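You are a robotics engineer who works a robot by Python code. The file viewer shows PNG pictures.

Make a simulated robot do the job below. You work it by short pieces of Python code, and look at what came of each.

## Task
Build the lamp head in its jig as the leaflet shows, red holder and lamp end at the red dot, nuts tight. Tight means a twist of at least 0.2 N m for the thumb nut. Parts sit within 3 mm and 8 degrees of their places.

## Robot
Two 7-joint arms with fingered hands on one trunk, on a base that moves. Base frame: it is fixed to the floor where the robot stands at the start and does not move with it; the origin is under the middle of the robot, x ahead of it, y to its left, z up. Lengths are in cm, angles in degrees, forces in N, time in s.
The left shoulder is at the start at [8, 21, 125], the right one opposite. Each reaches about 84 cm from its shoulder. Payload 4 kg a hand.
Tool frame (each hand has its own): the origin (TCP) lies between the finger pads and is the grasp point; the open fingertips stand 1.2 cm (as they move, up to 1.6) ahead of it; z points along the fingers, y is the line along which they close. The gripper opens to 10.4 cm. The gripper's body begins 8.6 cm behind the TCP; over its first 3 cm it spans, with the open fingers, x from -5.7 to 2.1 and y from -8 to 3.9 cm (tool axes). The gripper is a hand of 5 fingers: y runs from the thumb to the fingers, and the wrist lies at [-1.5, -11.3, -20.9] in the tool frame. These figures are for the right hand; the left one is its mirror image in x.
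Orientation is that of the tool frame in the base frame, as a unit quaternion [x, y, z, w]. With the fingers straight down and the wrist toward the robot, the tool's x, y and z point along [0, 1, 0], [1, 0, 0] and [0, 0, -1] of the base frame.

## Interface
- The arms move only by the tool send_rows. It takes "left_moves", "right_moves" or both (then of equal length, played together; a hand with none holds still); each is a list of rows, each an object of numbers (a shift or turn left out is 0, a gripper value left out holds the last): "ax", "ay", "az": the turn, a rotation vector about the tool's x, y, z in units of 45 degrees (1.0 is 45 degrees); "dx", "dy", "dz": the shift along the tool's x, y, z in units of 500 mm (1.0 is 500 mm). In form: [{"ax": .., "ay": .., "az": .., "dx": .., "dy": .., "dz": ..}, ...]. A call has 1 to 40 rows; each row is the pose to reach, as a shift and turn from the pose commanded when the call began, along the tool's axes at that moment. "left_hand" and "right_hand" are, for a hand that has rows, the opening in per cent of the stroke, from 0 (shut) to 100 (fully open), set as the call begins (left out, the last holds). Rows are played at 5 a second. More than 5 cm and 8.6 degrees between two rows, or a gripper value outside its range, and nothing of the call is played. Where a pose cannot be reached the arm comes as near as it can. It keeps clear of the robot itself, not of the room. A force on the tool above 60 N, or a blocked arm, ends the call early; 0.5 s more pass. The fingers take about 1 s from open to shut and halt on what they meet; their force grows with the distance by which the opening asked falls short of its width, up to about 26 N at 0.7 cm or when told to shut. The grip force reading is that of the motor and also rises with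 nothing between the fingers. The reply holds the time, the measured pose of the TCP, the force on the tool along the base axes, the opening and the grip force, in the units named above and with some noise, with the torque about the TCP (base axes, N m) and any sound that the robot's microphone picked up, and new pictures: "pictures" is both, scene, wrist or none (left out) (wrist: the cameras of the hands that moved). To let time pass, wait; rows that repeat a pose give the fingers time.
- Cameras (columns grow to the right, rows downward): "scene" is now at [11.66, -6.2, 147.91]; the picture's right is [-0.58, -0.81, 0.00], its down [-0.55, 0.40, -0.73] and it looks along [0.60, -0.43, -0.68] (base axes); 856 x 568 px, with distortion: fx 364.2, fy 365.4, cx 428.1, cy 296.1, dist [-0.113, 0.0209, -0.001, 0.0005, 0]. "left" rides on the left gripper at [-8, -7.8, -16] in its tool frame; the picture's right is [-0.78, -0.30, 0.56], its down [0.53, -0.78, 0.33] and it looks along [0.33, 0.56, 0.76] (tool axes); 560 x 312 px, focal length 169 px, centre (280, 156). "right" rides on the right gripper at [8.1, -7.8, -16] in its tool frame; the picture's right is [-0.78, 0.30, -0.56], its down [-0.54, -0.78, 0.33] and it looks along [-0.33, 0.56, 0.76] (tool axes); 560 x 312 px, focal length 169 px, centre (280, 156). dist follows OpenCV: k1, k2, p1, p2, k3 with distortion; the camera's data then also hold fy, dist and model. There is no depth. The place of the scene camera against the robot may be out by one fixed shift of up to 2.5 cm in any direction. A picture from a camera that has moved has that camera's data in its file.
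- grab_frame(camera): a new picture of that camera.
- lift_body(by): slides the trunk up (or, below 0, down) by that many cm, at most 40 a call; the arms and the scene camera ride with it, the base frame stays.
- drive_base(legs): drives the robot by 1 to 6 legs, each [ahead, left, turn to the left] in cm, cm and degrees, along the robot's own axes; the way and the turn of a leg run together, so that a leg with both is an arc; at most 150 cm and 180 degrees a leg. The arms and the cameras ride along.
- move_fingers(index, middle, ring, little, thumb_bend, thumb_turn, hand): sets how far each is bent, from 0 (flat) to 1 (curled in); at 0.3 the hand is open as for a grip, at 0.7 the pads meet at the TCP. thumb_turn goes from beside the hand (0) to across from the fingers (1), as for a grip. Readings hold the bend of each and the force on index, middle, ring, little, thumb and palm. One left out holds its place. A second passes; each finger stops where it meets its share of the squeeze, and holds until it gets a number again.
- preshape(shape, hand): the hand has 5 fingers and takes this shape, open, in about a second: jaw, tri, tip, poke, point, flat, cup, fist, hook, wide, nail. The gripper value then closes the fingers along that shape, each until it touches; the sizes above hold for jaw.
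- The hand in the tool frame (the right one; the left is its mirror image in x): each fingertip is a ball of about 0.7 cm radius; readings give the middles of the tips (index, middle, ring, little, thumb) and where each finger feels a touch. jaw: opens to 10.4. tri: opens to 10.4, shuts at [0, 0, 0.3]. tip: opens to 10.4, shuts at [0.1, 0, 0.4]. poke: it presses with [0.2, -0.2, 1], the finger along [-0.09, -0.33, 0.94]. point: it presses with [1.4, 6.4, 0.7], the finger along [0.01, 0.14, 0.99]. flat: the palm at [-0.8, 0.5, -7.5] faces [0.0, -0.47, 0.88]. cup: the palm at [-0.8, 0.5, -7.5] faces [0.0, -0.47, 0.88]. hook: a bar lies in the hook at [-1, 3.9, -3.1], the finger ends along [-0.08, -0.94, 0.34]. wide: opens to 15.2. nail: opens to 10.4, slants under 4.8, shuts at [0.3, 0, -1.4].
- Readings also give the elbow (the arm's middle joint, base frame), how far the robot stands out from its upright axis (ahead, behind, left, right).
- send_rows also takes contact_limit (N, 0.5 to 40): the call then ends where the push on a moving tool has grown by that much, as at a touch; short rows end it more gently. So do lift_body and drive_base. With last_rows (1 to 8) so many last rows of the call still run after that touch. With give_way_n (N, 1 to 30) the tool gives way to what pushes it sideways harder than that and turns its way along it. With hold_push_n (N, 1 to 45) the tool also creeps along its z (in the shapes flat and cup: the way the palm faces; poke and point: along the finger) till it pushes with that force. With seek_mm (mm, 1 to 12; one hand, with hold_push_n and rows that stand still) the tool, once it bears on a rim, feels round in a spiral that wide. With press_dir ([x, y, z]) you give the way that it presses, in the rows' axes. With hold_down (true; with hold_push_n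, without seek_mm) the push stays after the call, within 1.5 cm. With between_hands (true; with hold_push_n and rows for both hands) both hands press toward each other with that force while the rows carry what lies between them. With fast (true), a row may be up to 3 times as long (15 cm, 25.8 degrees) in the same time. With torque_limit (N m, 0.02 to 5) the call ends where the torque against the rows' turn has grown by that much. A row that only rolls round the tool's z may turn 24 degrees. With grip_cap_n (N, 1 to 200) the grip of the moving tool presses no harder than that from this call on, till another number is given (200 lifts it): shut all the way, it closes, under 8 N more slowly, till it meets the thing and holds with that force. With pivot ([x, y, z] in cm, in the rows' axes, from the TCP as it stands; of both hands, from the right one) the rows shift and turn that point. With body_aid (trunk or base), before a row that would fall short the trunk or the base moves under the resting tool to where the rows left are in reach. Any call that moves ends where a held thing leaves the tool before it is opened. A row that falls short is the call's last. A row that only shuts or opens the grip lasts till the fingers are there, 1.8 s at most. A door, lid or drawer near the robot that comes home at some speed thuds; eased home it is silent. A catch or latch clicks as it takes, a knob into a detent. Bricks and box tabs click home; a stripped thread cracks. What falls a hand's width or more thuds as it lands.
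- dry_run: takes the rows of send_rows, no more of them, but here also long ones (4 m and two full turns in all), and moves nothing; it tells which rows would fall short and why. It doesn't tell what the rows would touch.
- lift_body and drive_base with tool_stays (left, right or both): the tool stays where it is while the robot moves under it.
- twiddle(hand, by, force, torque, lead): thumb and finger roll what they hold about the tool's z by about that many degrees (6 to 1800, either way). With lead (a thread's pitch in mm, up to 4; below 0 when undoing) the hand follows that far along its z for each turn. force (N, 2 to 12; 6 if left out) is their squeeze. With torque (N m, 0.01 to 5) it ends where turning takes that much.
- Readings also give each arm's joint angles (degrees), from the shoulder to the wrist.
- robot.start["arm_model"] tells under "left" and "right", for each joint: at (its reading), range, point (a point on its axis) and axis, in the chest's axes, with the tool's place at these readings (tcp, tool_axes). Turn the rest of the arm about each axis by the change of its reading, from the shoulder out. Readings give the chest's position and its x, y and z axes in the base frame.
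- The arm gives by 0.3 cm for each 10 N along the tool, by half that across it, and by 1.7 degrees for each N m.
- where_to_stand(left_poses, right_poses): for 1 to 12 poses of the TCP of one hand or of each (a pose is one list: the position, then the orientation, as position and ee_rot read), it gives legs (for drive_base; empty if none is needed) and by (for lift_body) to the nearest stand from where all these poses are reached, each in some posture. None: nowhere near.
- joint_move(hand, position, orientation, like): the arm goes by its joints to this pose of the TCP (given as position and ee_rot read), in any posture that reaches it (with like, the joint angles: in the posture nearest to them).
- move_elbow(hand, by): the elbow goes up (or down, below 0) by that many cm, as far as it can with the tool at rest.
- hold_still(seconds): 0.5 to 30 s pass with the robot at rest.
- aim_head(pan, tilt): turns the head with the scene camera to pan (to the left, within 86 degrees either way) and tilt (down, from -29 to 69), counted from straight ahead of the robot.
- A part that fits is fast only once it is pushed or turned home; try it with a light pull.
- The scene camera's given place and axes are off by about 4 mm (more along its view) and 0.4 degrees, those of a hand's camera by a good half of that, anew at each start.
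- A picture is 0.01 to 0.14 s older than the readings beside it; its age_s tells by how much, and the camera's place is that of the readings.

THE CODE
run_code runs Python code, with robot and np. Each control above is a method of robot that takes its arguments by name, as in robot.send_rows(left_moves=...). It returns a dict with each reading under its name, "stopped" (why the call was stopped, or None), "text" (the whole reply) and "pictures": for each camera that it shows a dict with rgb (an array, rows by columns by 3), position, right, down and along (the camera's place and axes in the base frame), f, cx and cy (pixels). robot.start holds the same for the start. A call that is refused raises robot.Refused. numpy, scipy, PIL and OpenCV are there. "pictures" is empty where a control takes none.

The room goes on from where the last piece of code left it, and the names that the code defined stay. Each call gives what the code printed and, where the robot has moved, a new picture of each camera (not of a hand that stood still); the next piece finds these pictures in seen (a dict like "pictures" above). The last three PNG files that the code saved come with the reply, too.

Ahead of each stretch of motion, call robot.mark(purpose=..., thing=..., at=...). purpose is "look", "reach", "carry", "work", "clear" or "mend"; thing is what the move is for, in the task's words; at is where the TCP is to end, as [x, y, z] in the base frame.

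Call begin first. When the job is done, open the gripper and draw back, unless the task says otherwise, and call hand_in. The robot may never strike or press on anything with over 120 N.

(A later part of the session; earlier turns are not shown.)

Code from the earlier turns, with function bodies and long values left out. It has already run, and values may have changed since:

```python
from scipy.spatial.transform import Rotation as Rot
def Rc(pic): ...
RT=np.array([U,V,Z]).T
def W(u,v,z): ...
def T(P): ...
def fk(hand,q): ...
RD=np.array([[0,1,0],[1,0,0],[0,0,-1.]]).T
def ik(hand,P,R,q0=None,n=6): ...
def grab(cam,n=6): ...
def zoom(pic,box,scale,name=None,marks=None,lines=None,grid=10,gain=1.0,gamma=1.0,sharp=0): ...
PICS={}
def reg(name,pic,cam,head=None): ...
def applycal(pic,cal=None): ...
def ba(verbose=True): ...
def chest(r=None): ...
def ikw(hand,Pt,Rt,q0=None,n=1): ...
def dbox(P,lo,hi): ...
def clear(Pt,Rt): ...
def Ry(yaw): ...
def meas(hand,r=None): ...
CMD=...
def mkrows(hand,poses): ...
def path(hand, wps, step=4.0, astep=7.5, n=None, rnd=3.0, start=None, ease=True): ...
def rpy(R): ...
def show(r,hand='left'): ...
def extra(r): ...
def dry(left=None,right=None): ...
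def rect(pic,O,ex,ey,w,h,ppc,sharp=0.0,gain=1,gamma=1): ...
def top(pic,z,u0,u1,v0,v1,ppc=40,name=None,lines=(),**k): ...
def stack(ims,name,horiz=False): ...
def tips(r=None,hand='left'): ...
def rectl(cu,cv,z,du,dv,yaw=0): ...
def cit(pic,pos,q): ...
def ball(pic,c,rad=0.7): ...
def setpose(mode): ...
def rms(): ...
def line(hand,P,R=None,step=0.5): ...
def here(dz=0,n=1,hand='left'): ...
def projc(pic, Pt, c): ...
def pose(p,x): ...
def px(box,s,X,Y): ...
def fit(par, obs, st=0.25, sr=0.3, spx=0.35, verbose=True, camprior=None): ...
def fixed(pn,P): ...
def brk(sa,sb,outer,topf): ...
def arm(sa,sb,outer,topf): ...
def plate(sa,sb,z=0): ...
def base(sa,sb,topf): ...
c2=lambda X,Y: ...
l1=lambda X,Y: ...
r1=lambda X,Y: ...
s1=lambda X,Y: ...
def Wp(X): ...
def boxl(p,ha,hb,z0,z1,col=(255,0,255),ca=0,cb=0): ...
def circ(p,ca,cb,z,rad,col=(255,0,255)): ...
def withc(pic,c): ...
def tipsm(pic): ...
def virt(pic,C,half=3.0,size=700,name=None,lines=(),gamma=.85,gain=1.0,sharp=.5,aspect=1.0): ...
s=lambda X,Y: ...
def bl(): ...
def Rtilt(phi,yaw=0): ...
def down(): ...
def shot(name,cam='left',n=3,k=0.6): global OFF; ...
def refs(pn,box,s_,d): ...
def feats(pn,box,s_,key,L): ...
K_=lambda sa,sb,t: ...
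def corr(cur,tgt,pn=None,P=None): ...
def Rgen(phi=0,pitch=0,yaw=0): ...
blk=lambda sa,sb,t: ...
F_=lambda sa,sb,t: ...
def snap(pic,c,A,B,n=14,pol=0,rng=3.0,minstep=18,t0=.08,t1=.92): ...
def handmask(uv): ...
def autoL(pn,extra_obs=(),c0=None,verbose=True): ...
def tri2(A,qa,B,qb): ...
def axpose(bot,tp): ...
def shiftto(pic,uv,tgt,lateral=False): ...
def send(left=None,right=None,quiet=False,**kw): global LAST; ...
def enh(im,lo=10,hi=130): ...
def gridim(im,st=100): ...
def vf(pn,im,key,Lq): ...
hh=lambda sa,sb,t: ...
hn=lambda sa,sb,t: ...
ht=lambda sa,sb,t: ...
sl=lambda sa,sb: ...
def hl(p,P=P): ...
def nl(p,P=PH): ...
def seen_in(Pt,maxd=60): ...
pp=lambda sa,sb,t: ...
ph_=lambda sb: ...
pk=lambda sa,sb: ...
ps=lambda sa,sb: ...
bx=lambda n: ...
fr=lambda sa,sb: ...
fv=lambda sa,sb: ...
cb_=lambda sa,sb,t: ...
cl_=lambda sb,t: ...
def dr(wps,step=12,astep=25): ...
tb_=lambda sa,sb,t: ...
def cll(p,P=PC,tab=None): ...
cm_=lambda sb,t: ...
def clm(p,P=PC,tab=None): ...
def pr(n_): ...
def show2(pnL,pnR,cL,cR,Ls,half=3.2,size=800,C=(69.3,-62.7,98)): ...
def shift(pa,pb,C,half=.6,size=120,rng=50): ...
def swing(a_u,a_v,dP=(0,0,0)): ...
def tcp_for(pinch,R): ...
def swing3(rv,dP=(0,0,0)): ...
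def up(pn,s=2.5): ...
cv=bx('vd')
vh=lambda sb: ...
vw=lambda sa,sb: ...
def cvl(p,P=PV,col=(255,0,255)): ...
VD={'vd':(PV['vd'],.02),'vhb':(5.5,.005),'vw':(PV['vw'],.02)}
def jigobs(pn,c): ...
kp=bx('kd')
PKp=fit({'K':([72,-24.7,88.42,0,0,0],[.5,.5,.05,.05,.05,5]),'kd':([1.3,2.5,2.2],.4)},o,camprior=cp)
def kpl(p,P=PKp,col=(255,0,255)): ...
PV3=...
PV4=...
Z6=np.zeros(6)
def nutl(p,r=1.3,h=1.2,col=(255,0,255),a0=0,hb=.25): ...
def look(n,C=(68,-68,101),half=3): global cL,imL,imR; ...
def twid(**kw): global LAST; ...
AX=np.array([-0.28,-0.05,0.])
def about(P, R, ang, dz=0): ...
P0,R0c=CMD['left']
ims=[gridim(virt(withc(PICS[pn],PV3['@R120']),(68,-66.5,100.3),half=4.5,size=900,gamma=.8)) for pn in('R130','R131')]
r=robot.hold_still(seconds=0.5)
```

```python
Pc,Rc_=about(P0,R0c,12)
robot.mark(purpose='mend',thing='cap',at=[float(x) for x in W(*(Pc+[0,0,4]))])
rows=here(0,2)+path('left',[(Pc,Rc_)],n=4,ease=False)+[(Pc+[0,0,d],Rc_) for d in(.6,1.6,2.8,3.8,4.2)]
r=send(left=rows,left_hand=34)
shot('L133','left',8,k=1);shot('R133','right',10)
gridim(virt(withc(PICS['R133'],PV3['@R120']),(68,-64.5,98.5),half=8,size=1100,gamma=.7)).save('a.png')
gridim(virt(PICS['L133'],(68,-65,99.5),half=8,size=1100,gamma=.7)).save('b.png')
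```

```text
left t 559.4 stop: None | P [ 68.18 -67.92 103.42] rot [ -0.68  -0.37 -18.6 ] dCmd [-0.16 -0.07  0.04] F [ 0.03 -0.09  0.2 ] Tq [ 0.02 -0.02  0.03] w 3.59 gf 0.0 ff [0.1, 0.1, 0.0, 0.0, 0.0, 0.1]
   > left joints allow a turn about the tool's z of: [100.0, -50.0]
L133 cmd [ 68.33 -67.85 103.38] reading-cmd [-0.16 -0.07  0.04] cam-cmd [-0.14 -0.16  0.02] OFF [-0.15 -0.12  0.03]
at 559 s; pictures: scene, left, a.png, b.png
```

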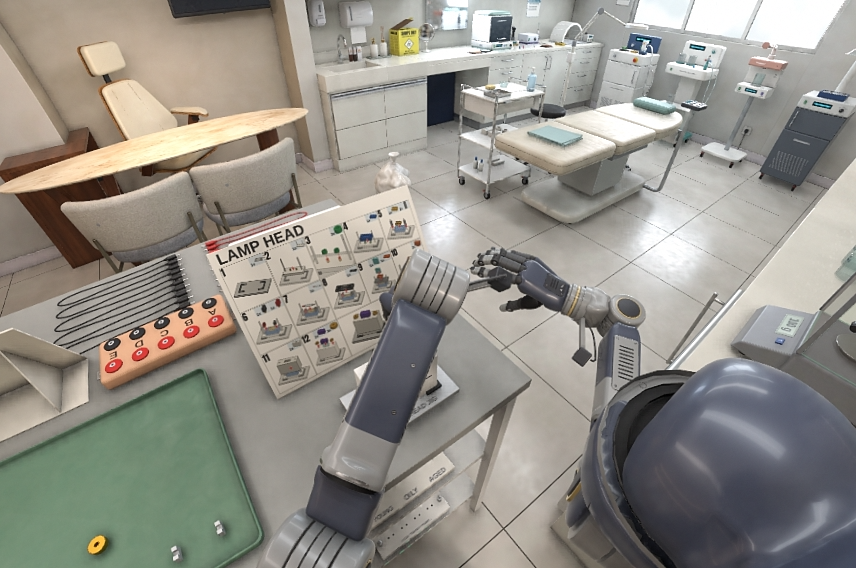

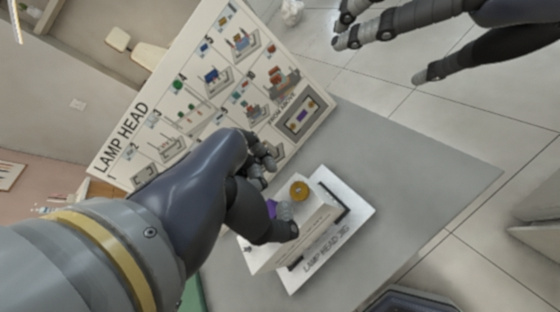

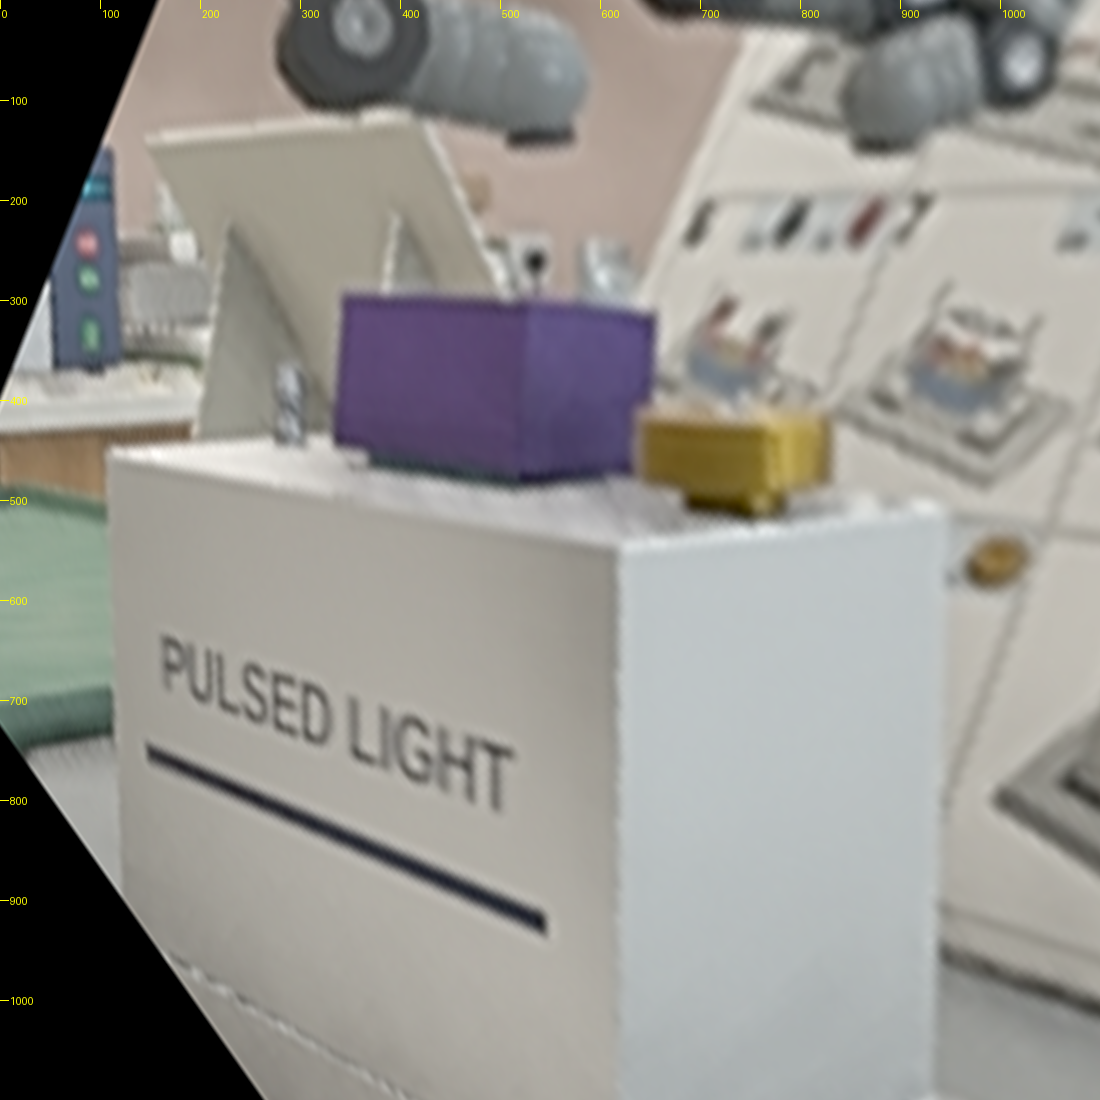

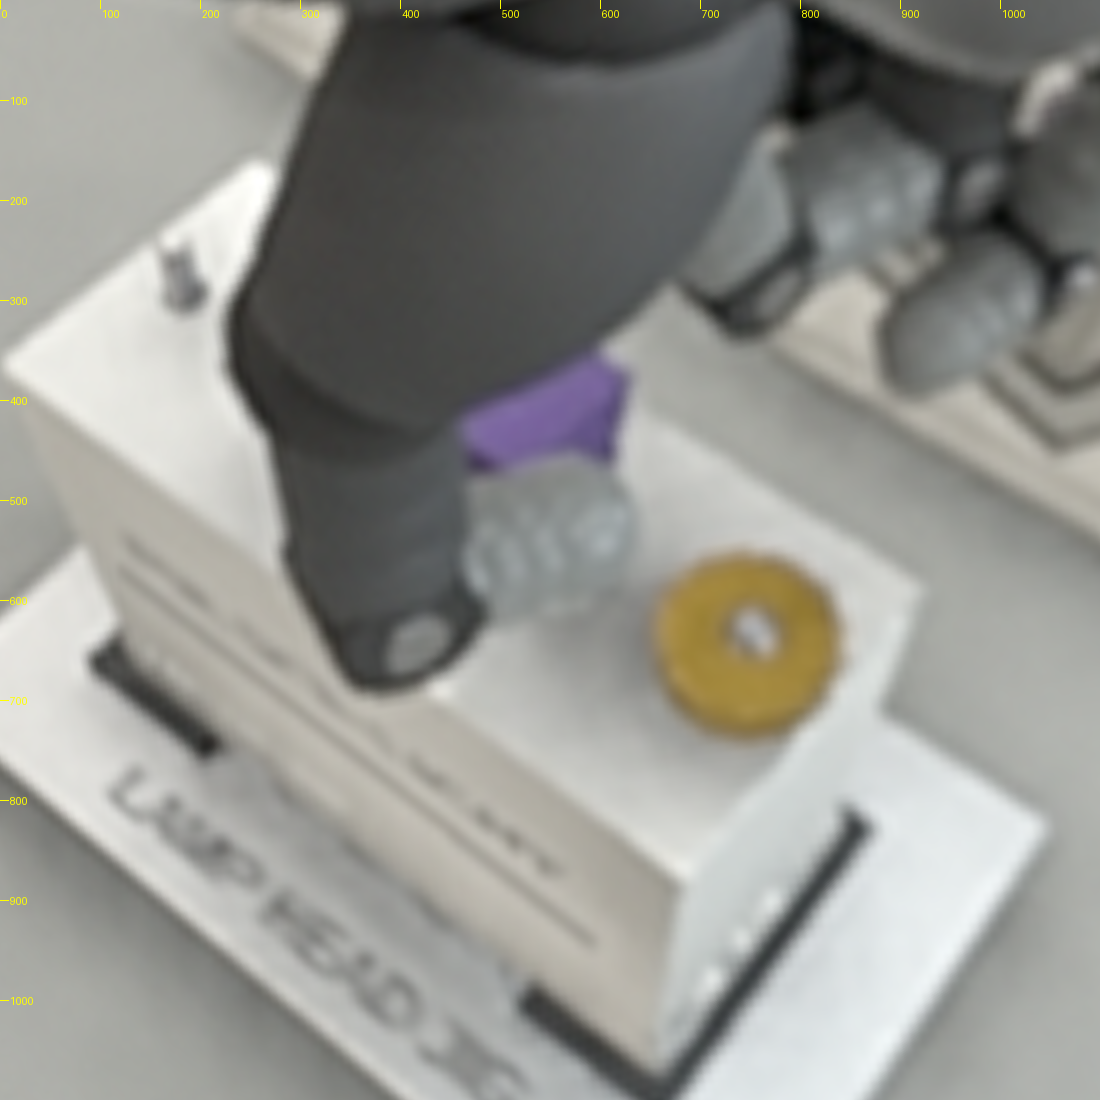

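```python
imR=gridim(virt(withc(PICS['R133'],PV3['@R120']),(68,-64.5,98.5),half=8,size=1100,gamma=.7))
imL=gridim(virt(PICS['L133'],(68,-65,99.5),half=8,size=1100,gamma=.7))
cL=autoL('L133')
o=[]
o+=vf('L133',imL,'V',[(cv(-1,-1,1),(680,882)),(cv(1,-1,1),(925,590)),(cv(-1,1,1),(5,367)),(cv(1,1,1),(258,160))])
o+=vf('L133',imL,Z6,[(lambda P:P['tR'],(754,630))])
o+=jigobs('L133',cL)
o+=vf('R133',imR,'V',[(cv(-1,-1,1),(620,552)),(cv(1,-1,1),(948,512)),(cv(-1,1,1),(107,455)),((cv(-1,-1,1),cv(-1,-1,0)),[(620,1080)]),((cv(-1,1,1),cv(-1,1,0)),[(120,870)])])
o+=vf('R133',imR,Z6,[(lambda P:P['nR'],(735,412)),((lambda P:P['tR'],lambda P:P['tR']-[0,0,2]),[(735,500)]),((lambda P:P['nR'],lambda P:P['nR']-[0,0,2]),[(735,500)]),(lambda P:P['tL'],(289,362))])
o+=vf('L133',imL,Z6,[(lambda P:P['nR'],(750,634))])
o+=vf('R133',imR,'K',[(kp(-1,1,1),(343,296)),(kp(-1,1,0),(335,445)),(kp(-1,-1,1),(528,303)),(kp(-1,-1,0),(522,472)),(kp(1,-1,1),(656,314))])
o+=vf('L133',imL,'K',[(kp(1,-1,1),(630,376))])
par=dict(VD);par.update({'kd':(PKp['kd'],.015),'V':(PV4['V'],[.15,.15,.03,.15,.15,.7]),'K':([67.95,-62.6,99.4,0,0,.5],[.3,.3,.3,3,6,3]),'nR':([68,-68.2,100.55],[.2,.2,.2]),'tR':([68.0,-68.2,100.88],[.2,.2,.05]),'tL':([68.0,-57.2,100.85],[.15,.15,.05])})
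PN2=fit(par,o,camprior={'L133':(np.array([0,0,0,.05,-.05,.1]),np.array([.2,.2,.2,.2,.2,.25])),'R133':(PV3['@R120'],np.array([.06]*3+[.08]*3))})
print(PICS['L133']['tcpm']+PN2['@L133'][:3]-CMD['left'][0])
```

```text
L133 corr [-0.11  0.01  0.09  0.12  0.04  0.15] [(4, 0.08, 0.18), (14, 0.01, 0.01), (14, -0.03, 0.08), (5, 0.08, 0.08)]
vd [2.88 6.76 8.27] +- [0.01 0.02 0.02]
vhb 5.5 +- 0.0
vw [0.94 2.13] +- [0.02 0.02]
kd [1.21 2.41 2.38] +- [0.01 0.01 0.01]
V [ 68.07 -62.61  91.02   0.13  -0.06  -0.72] +- [0.04 0.05 0.03 0.12 0.13 0.15]
K [ 68.33 -62.47  99.58   0.15   3.9   -0.61] +- [0.06 0.07 0.04 0.5  0.82 0.49]
nR [ 67.98 -68.27 100.68] +- [0.06 0.06 0.05]
tR [ 67.95 -68.31 100.87] +- [0.06 0.06 0.05]
tL [ 68.05 -57.23 100.85] +- [0.09 0.13 0.04]
@L133 [-0.05  0.01  0.09  0.1   0.12  0.24] +- [0.09 0.08 0.07 0.15 0.16 0.12]
@R133 [ 0.    0.16 -0.09 -0.27 -0.25 -0.15] +- [0.05 0.05 0.04 0.07 0.07 0.07]
res [('L133', 0.3), ('L133', 0.3), ('L133', 0.3), ('L133', 0.4), ('L133', 0.1), ('L133', 0.7), ('L133', 0.1), ('L133', 0.1), ('L133', 0.1), ('R133', 0.2), ('R133', 0.0), ('R133', 0.1), ('R133', 0.3), ('R133', 0.2), ('R133', 0.1), ('R133', 0.1), ('R133', 0.1), ('R133', 0.0), ('L133', 0.1), ('R133', 0.2), ('R133', 0.1), ('R133', 0.1), ('R133', 0.3), ('R133', 0.4), ('L133', 0.1)]
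[-0.2  -0.11  0.12]
at 559 s; pictures: none, as the robot has not moved
```

```python
RS=Ry(15);G=np.array([68.26,-68.14,100.45])
robot.mark(purpose='reach',thing='thumb nut',at=[float(x) for x in W(*G)])
LAST=robot.preshape(shape='tri',hand='left')
rows=path('left',[(G+[0,0,1.3],RS)],step=.6,astep=7)
print(robot.dry_run(left_moves=mkrows('left',rows))['text'][:60])
r=send(left=rows,left_hand=38)
shot('L134','left',8,k=1);shot('R134','right',10)
cL=autoL('L134');p_=withc(PICS['L134'],cL);tp=tipsm(PICS['L134'])+cL[:3];print(tp[[0,1,4]])
NR=np.array([67.96,-68.28,99.35,0,0,0])
Ls=nutl(NR,h=1.25)+[ball(p_,W(*t)) for t in tp[[0,1,4]]]
imL=gridim(virt(p_,(68,-68,100.6),half=4.5,size=900,gamma=.7,lines=Ls))
p2=withc(PICS['R134'],PN2['@R133'])
imR=gridim(virt(p2,(68,-68,100.6),half=4.5,size=900,gamma=.8,lines=nutl(NR,h=1.25)+[ball(p2,W(*t)) for t in tp[[0,1,4]]]));stack([imL,imR],'a.png',True)
```

```text
every row is in reach
left fingertips at the last pose, as n
left t 562.8 stop: None | P [ 68.14 -68.3  101.85] rot [-0.51  0.08 14.51] dCmd [-0.12 -0.16  0.1 ] F [0.11 0.89 0.5 ] Tq [0.02 0.02 0.  ] w 3.91 gf 0.1 ff [0.0, 0.1, 0.1, 0.0, 0.0, 0.0]
   > left joints allow a turn about the tool's z of: [130.0, -10.0]
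L134 cmd [ 68.26 -68.14 101.75] reading-cmd [-0.12 -0.16  0.1 ] cam-cmd [-0.13 -0.27  0.12] OFF [-0.12 -0.21  0.11]
L134 corr [-0.02  0.12  0.05  0.11 -0.05  0.14] [(4, -0.02, 0.02), (14, 0.01, 0.02), (6, 0.07, 0.12)]
[[ 70.9  -68.5  101.52]
 [ 70.41 -66.65 101.58]
 [ 65.41 -68.98 101.62]]
at 563 s; pictures: scene, left, a.png
```

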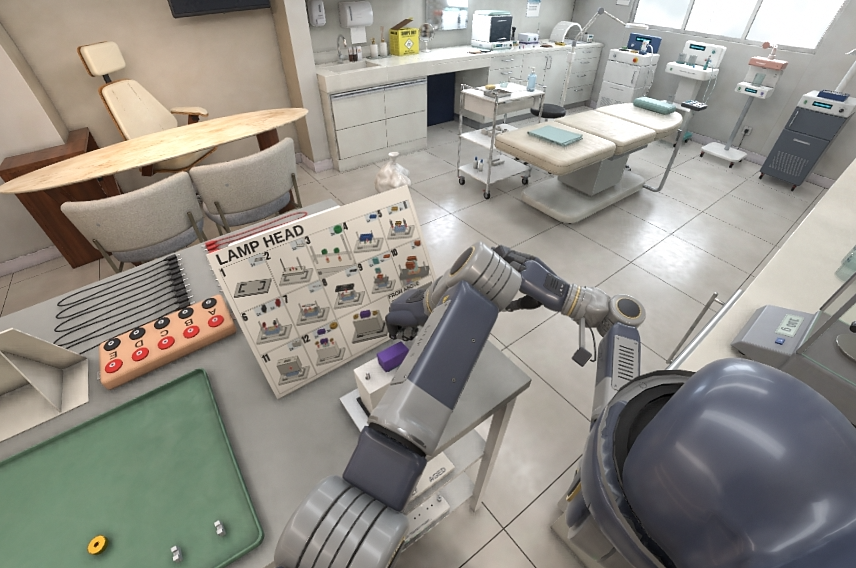

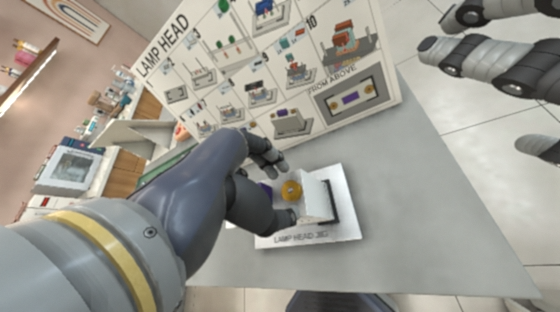

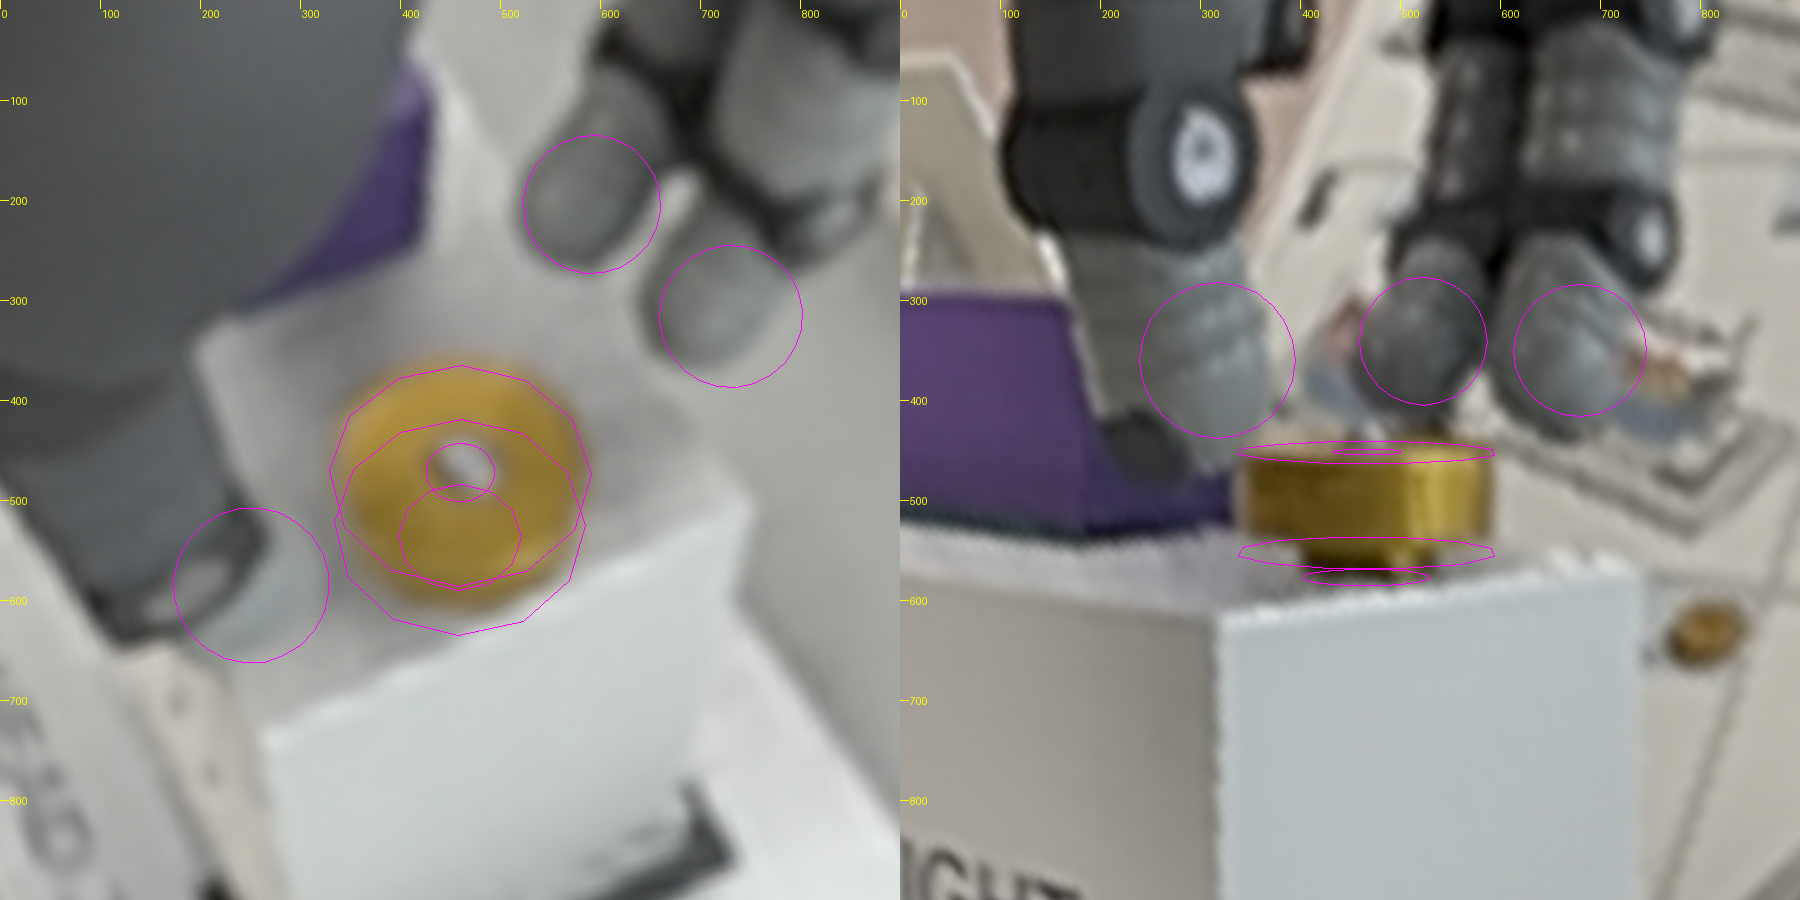

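```python
P0,R0c=CMD['left'];G=P0+[.05,-.1,-1.33]
r=send(left=line('left',G,None,step=.35),contact_limit=4)
r=send(left=here(0,5),left_hand=0,grip_cap_n=18)
print(r['left_fingertips'])
shot('L135','left',8,k=1);shot('R135','right',10)
imL=gridim(virt(PICS['L135'],(68,-68,100.6),half=4.5,size=900,gamma=.7))
imR=gridim(virt(withc(PICS['R135'],PN2['@R133']),(68,-68,100.6),half=4.5,size=900,gamma=.8));stack([imL,imR],'a.png',True)
```

```text
left t 564.0 stop: None | P [ 68.07 -68.39 100.62] rot [-0.57 -0.02 14.43] dCmd [-0.24 -0.15  0.2 ] F [-0.25 -0.2   3.2 ] Tq [-0.02  0.06 -0.02] w 3.99 gf 0.0 ff [0.0, 0.4, 0.0, 0.0, 2.7, 0.0]
   > left_touch: [-, [1.27, 2.54, 1.18], -, -, [-0.35, -3.17, 1.21]]
   > left joints allow a turn about the tool's z of: [130.0, -10.0]
left t 565.7 stop: None | P [ 68.31 -68.42 100.68] rot [-0.57 -0.02 14.43] dCmd [ 0.   -0.18  0.26] F [ 1.84 -0.09  1.5 ] Tq [ 0.07 -0.01 -0.01] w 2.87 gf 16.4 ff [0.0, 2.6, 0.1, 0.0, 0.6, 0.0]
   > left_mean force: [0.66, 0.3, 3.01]
   > left_touch: [-, [0.98, 0.93, 0.73], -, -, [-0.43, -2.85, 1.16]]
   > right_mean force: [0.01, -0.12, 0.09]
   > left joints allow a turn about the tool's z of: [130.0, -10.0]
[[-0.95, 2.4, 0.46], [0.9, 1.3, 0.44], [2.51, -0.71, -5.51], [3.74, -0.83, -6.26], [0.02, -2.51, 0.31]]
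L135 cmd [ 68.31 -68.24 100.42] reading-cmd [ 0.   -0.18  0.26] cam-cmd [-0.06 -0.19  0.24] OFF [-0.03 -0.18  0.25]
at 566 s; pictures: scene, left, a.png
```

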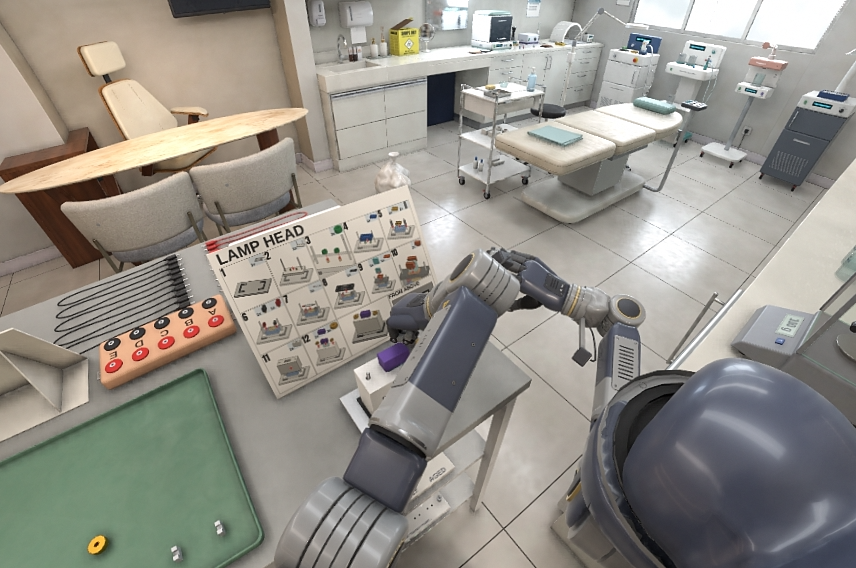

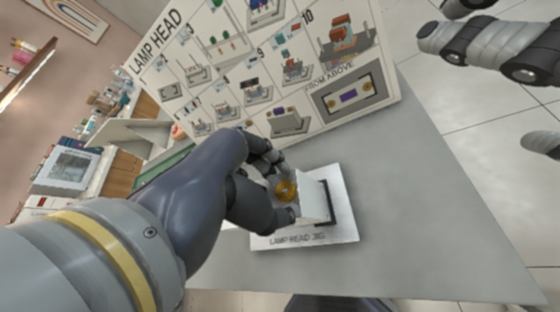

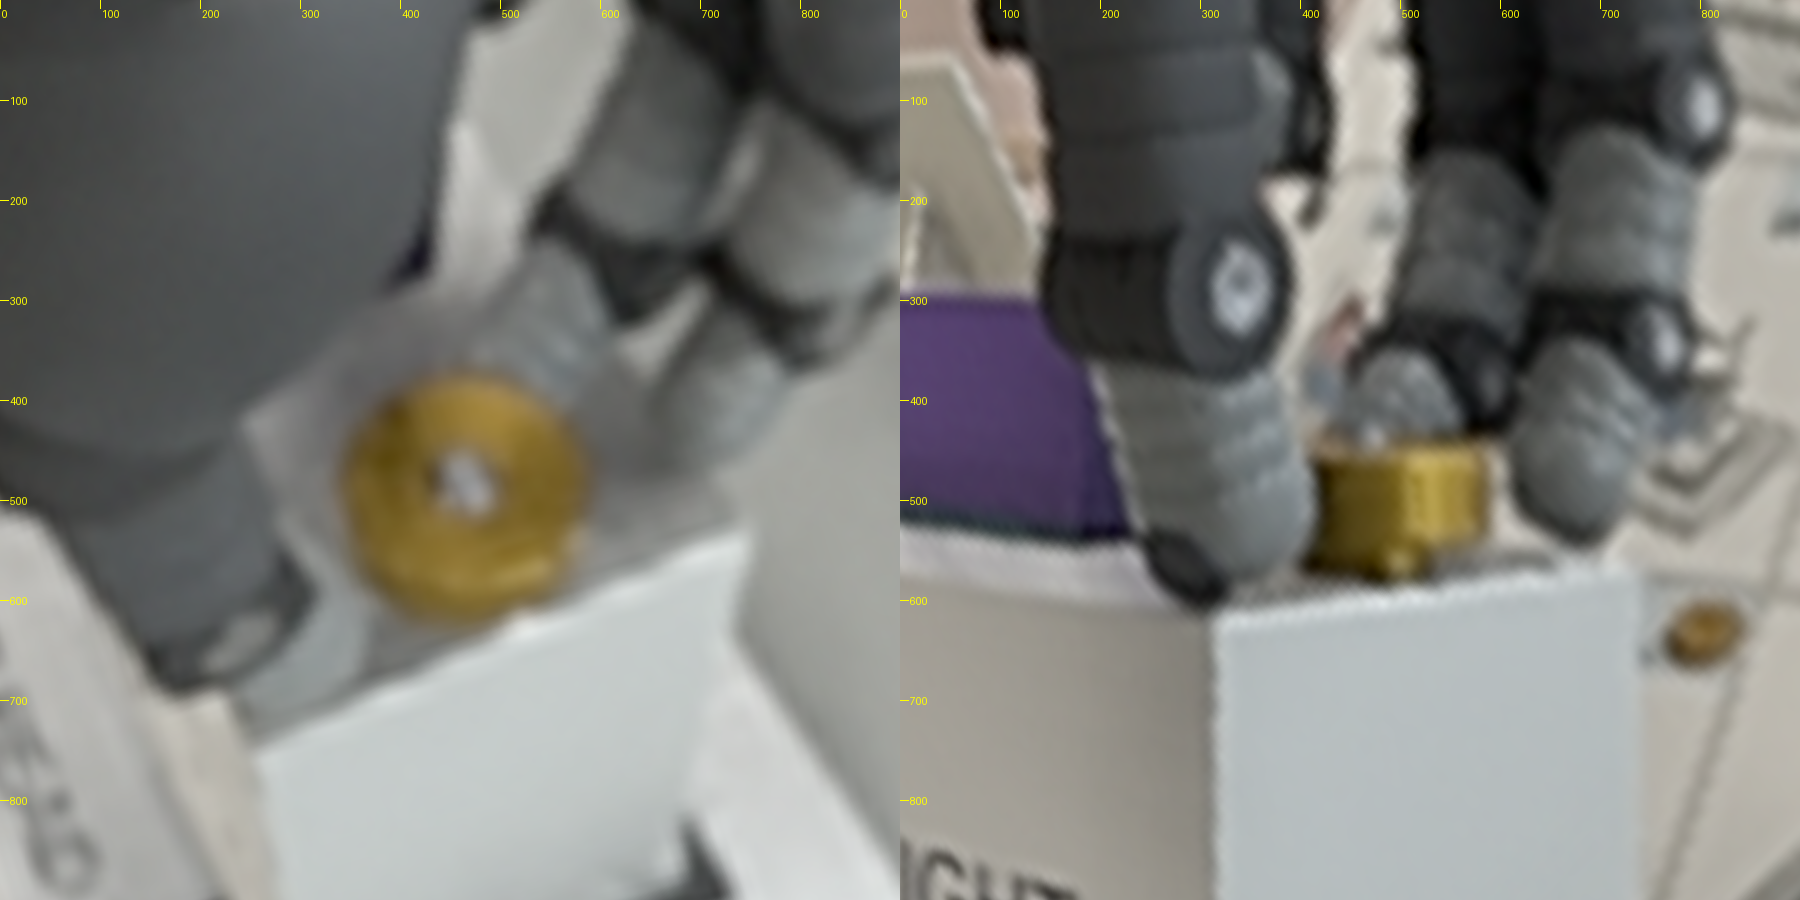

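```python
r=send(left=here(.24,5),left_hand=0,grip_cap_n=18)
print(r['left_fingertips'])
shot('L136','left',8,k=1);shot('R136','right',10)
imL=gridim(virt(PICS['L136'],(68,-68,100.6),half=4.5,size=900,gamma=.7))
imR=gridim(virt(withc(PICS['R136'],PN2['@R133']),(68,-68,100.6),half=4.5,size=900,gamma=.8));stack([imL,imR],'a.png',True)
```

```text
left t 567.2 stop: None | P [ 68.1  -68.45 100.73] rot [-0.48 -0.08 14.43] dCmd [-0.21 -0.21  0.07] F [0.68 1.94 0.4 ] Tq [ 0.03 -0.01 -0.04] w 1.74 gf 17.5 ff [4.9, 12.1, 0.0, 0.1, 13.1, 0.0]
   > left_mean force: [0.81, 0.37, 0.75]
   > left_touch: [[-0.75, 1.02, 0.3], [0.67, 0.76, 0.51], -, -, [-0.12, -1.36, 0.3]]
   > right_mean force: [0.09, -0.14, -0.16]
   > left joints allow a turn about the tool's z of: [130.0, -10.0]
[[-0.79, 1.49, 0.3], [0.89, 1.21, 0.45], [2.49, -0.48, -6.5], [3.72, -0.55, -7.01], [0.0, -1.76, 0.3]]
L136 cmd [ 68.31 -68.24 100.66] reading-cmd [-0.21 -0.21  0.07] cam-cmd [-0.2  -0.25  0.11] OFF [-0.21 -0.23  0.09]
at 568 s; pictures: scene, left, a.png
```

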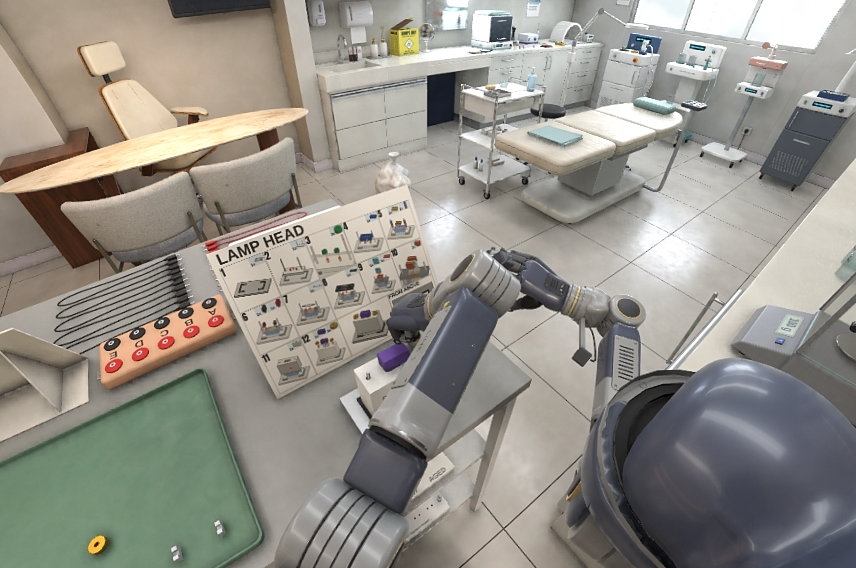

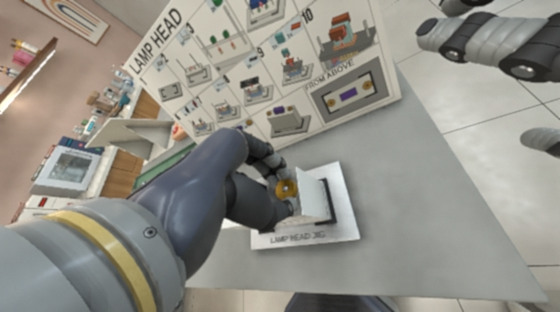

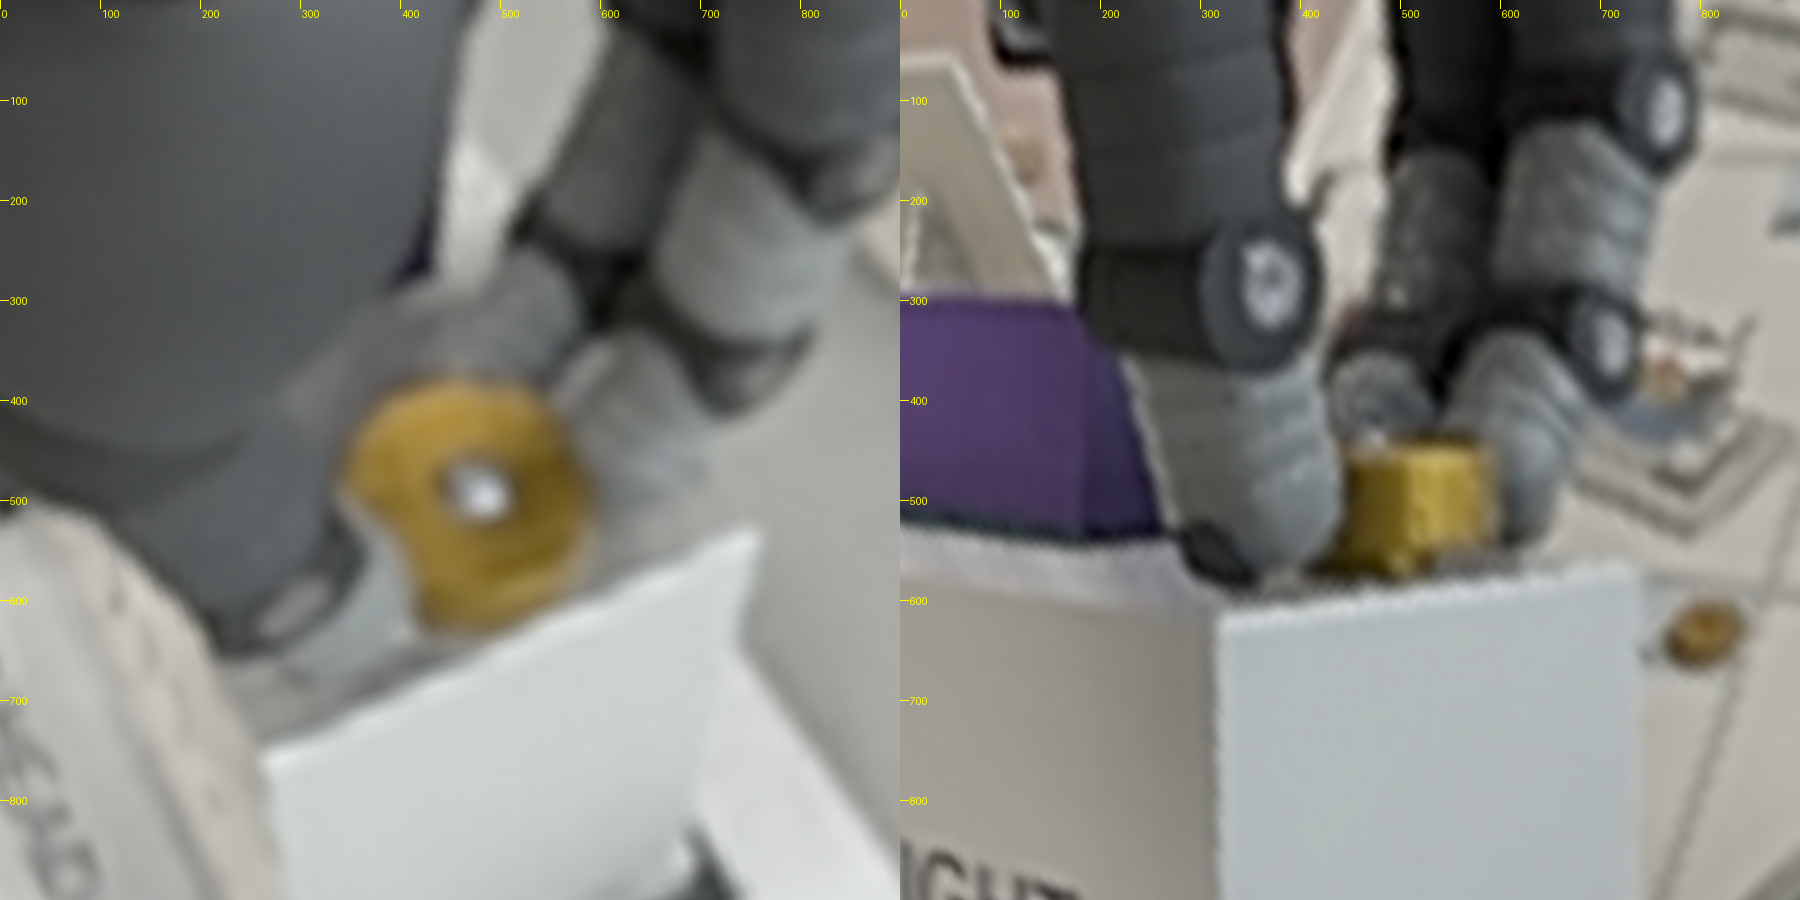

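```python
AX=np.array([-0.13,-0.1,0.])
P0,R0c=CMD['left']
robot.mark(purpose='work',thing='thumb nut',at=[float(x) for x in W(*P0)])
r=send(left=[about(P0,R0c,a) for a in np.arange(3,28,3.0)],torque_limit=0.26)
print(r['left_fingertips'])
shot('R137','right',10)
ims=[gridim(virt(withc(PICS[pn],PN2['@R133']),(68,-67.5,100.6),half=4.5,size=900,gamma=.8)) for pn in('R136','R137')];stack(ims,'a.png',True)
```

```text
left t 570.0 stop: None | P [ 68.2  -68.32 100.76] rot [ -0.09   0.07 -12.05] dCmd [-0.17 -0.03  0.1 ] F [-2.18  4.32 -0.9 ] Tq [0.  0.  0.1] w 1.73 gf 18.3 ff [5.8, 14.6, 0.0, 0.0, 16.8, 0.1]
   > left_touch: [[-0.62, 1.16, 0.23], [0.71, 0.69, 0.4], -, -, [-0.18, -1.33, 0.28]]
   > left joints allow a turn about the tool's z of: [100.0, -40.0]
[[-0.88, 1.57, 0.36], [1.02, 0.83, 0.41], [2.49, -0.48, -6.5], [3.68, -0.47, -7.05], [-0.2, -1.86, 0.14]]
at 570 s; pictures: scene, left, a.png
```

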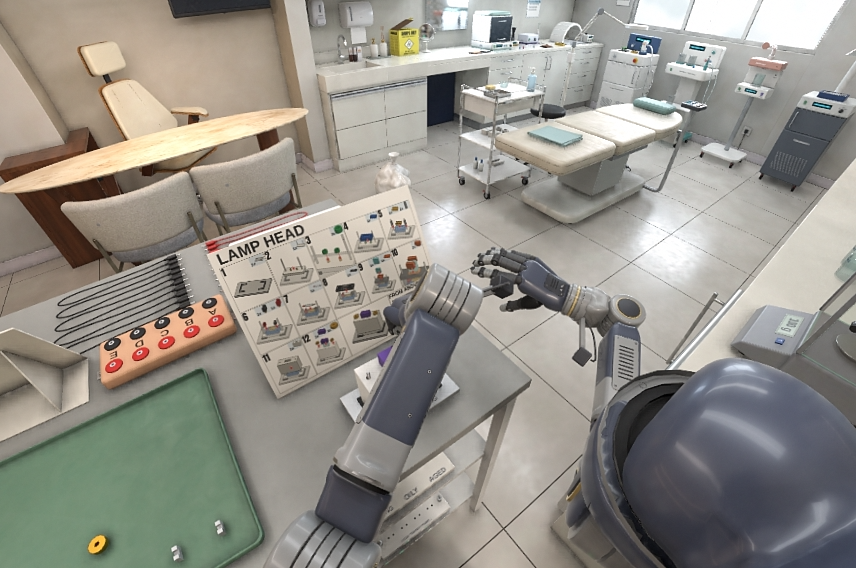

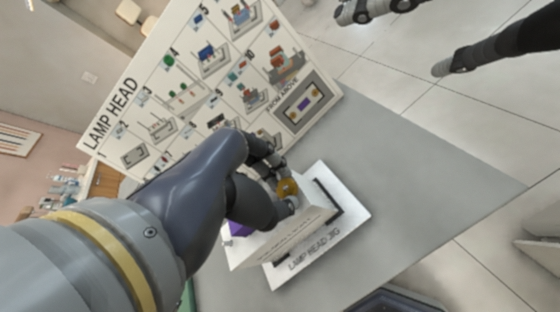

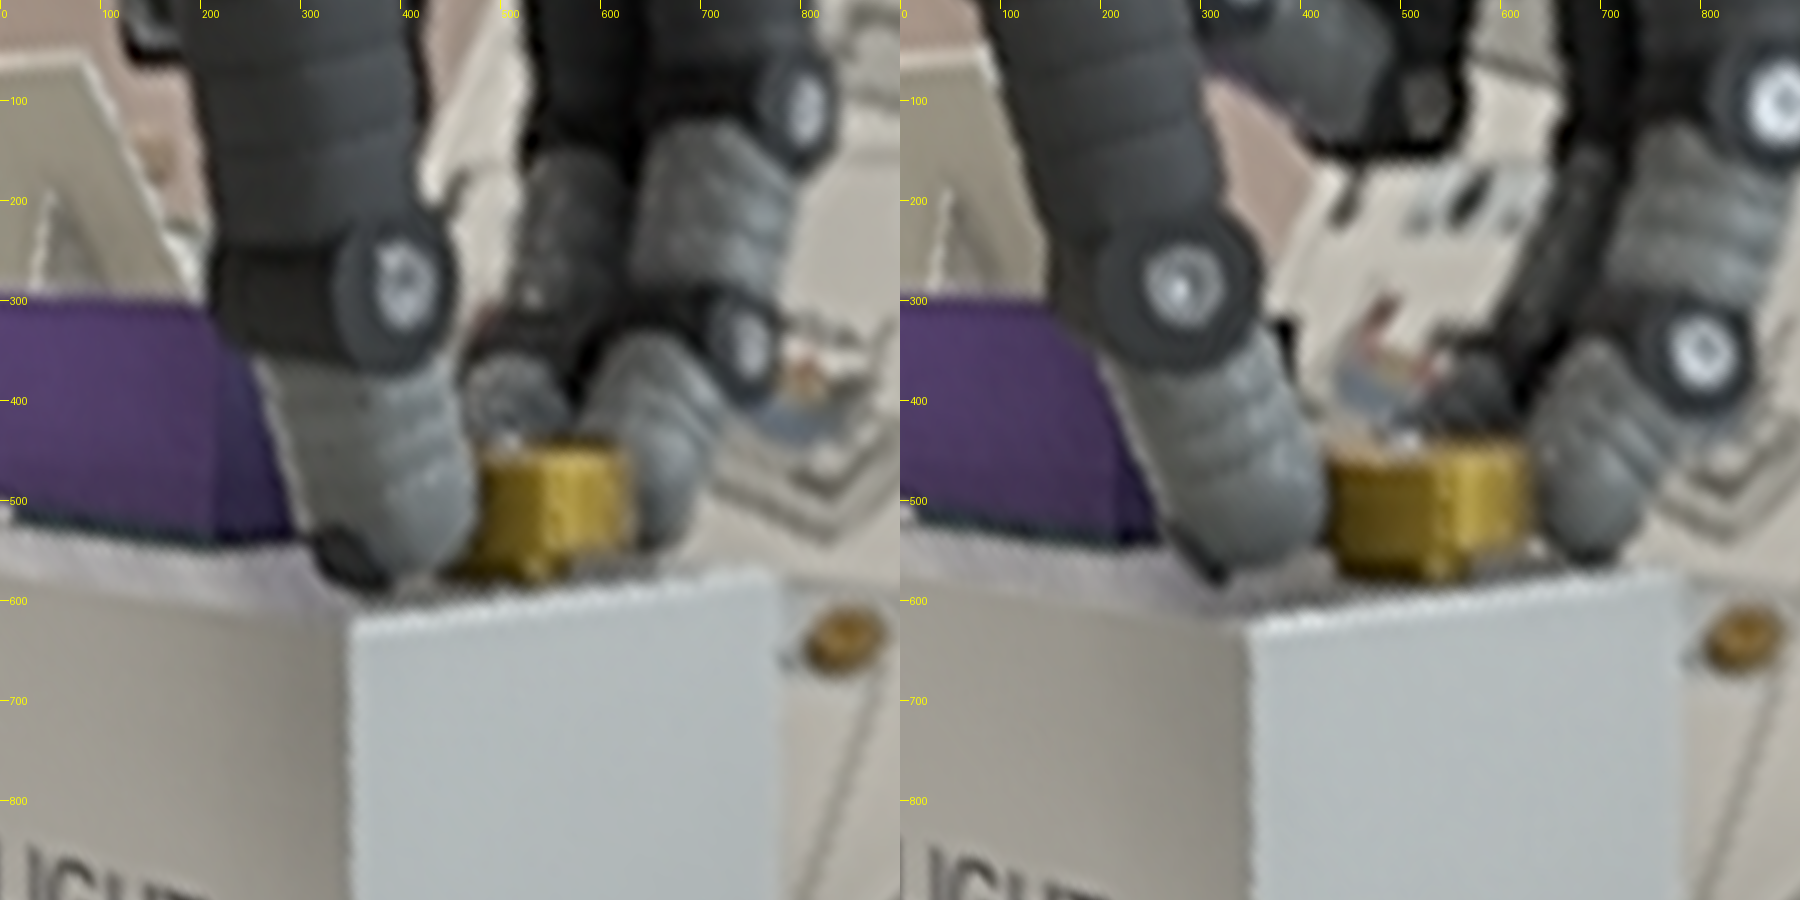

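```python
shot('L137','left',6,k=0)
def nut_in_tool(pn,uv,zt=-0.15):
    p_=PICS[pn];d=np.array([(uv[0]-p_['cx'])/p_['f'],(uv[1]-p_['cy'])/p_.get('fy',p_['f']),1.])
    # tool frame ray
    Rt=p_['Rt'];o=Rt.T@(p_['position']-RT@p_['tcpm']);dd=Rt.T@(Rc(p_)@d)
    return o+dd*(zt-o[2])/dd[2]
ims={}
for pn in('L136','L137'):
    p_=PICS[pn];ims[pn]=gridim(virt(p_,p_['tcpm'],half=2.5,size=600,gamma=.7))
stack(list(ims.values()),'a.png',True)
print(PICS['L136'].get('dist'))
```

```text
L137 cmd [ 68.37 -68.29 100.66] reading-cmd [-0.17 -0.03  0.1 ] cam-cmd [-0.12 -0.21  0.06] OFF [-0.21 -0.23  0.09]
None
at 570 s; pictures: a.png
```

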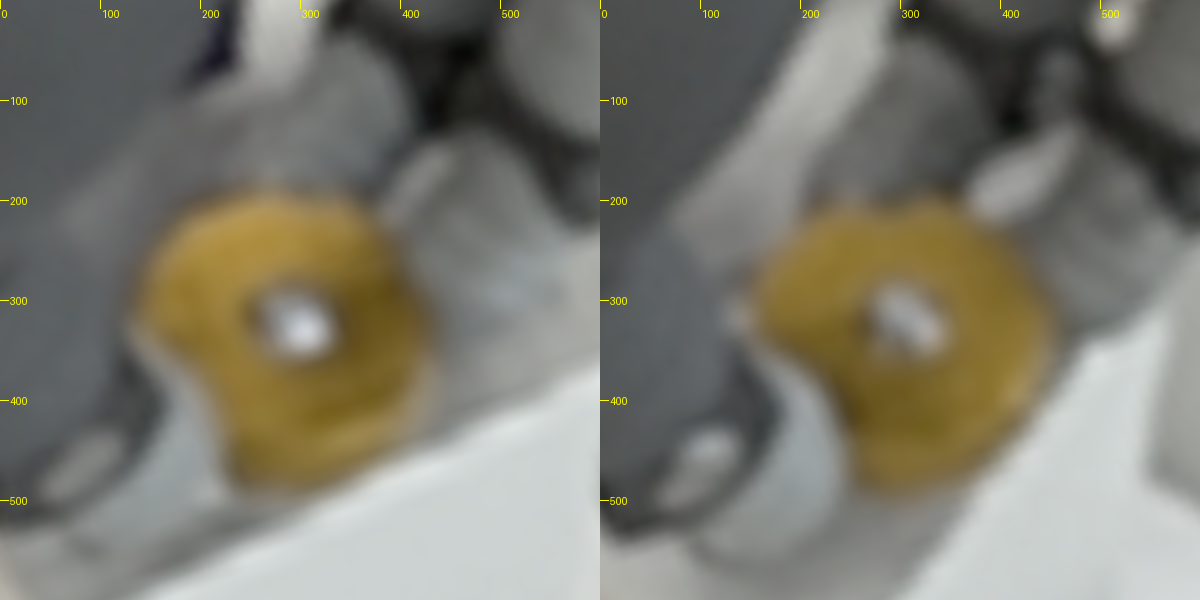

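```python
P1,R1=CMD['left'];AX=np.array([-0.3,-0.1,0.])
def back(a,f):
    P,R=about(P1,R1,-a);return P+R@np.array([-.42*f,0,0]),R
r=send(left=[back(2,.1),back(4,.3)]+[back(a,1) for a in(10,17,23,26)],left_hand=36)
r=send(left=here(0,5),left_hand=0,grip_cap_n=22)
def circ3(r):
    t=np.array(r['left_fingertips'])[[0,1,4],:2];A=2*(t[1:]-t[0]);b=(t[1:]**2).sum(1)-(t[0]**2).sum();c=np.linalg.solve(A,b)
    print('tips',t.round(2).tolist(),'centre',c.round(2),'r',round(float(np.linalg.norm(t[0]-c)),2),'F tool',(meas('left',r)[1].T@RT.T@np.array(r.get('left_mean force',r['left_ft_force']))).round(1));return c
circ3(r)
```

```text
left t 572.8 stop: None | P [ 68.   -68.87 100.74] rot [-0.13 -0.19 13.54] dCmd [-0.34 -0.22  0.08] F [-0.06 -0.13  0.1 ] Tq [ 0.01 -0.03  0.04] w 3.9 gf 0.1 ff [0.1, 0.1, 0.0, 0.1, 0.0, 0.1]
   > left joints allow a turn about the tool's z of: [130.0, -10.0]
left t 574.9 stop: None | P [ 68.22 -68.95 100.65] rot [-0.2  -0.28 13.38] dCmd [-0.11 -0.3  -0.01] F [-0.44 -2.92  0.3 ] Tq [ 0.01 -0.02  0.  ] w 1.77 gf 19.6 ff [5.9, 6.9, 0.0, 0.1, 11.3, 0.0]
   > left_mean force: [0.09, -0.61, 0.0]
   > left_touch: [[-0.48, 1.01, 0.43], [0.61, 1.18, 0.28], -, -, [0.21, -1.24, 0.14]]
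   > right_mean force: [0.12, -0.1, -0.06]
   > left joints allow a turn about the tool's z of: [130.0, -10.0]
tips [[-0.94, 1.21], [1.01, 1.69], [-0.13, -1.7]] centre [0.39 0.01] r 1.79 F tool [-0.6  0.2  0. ]
at 575 s; pictures: scene, left
```

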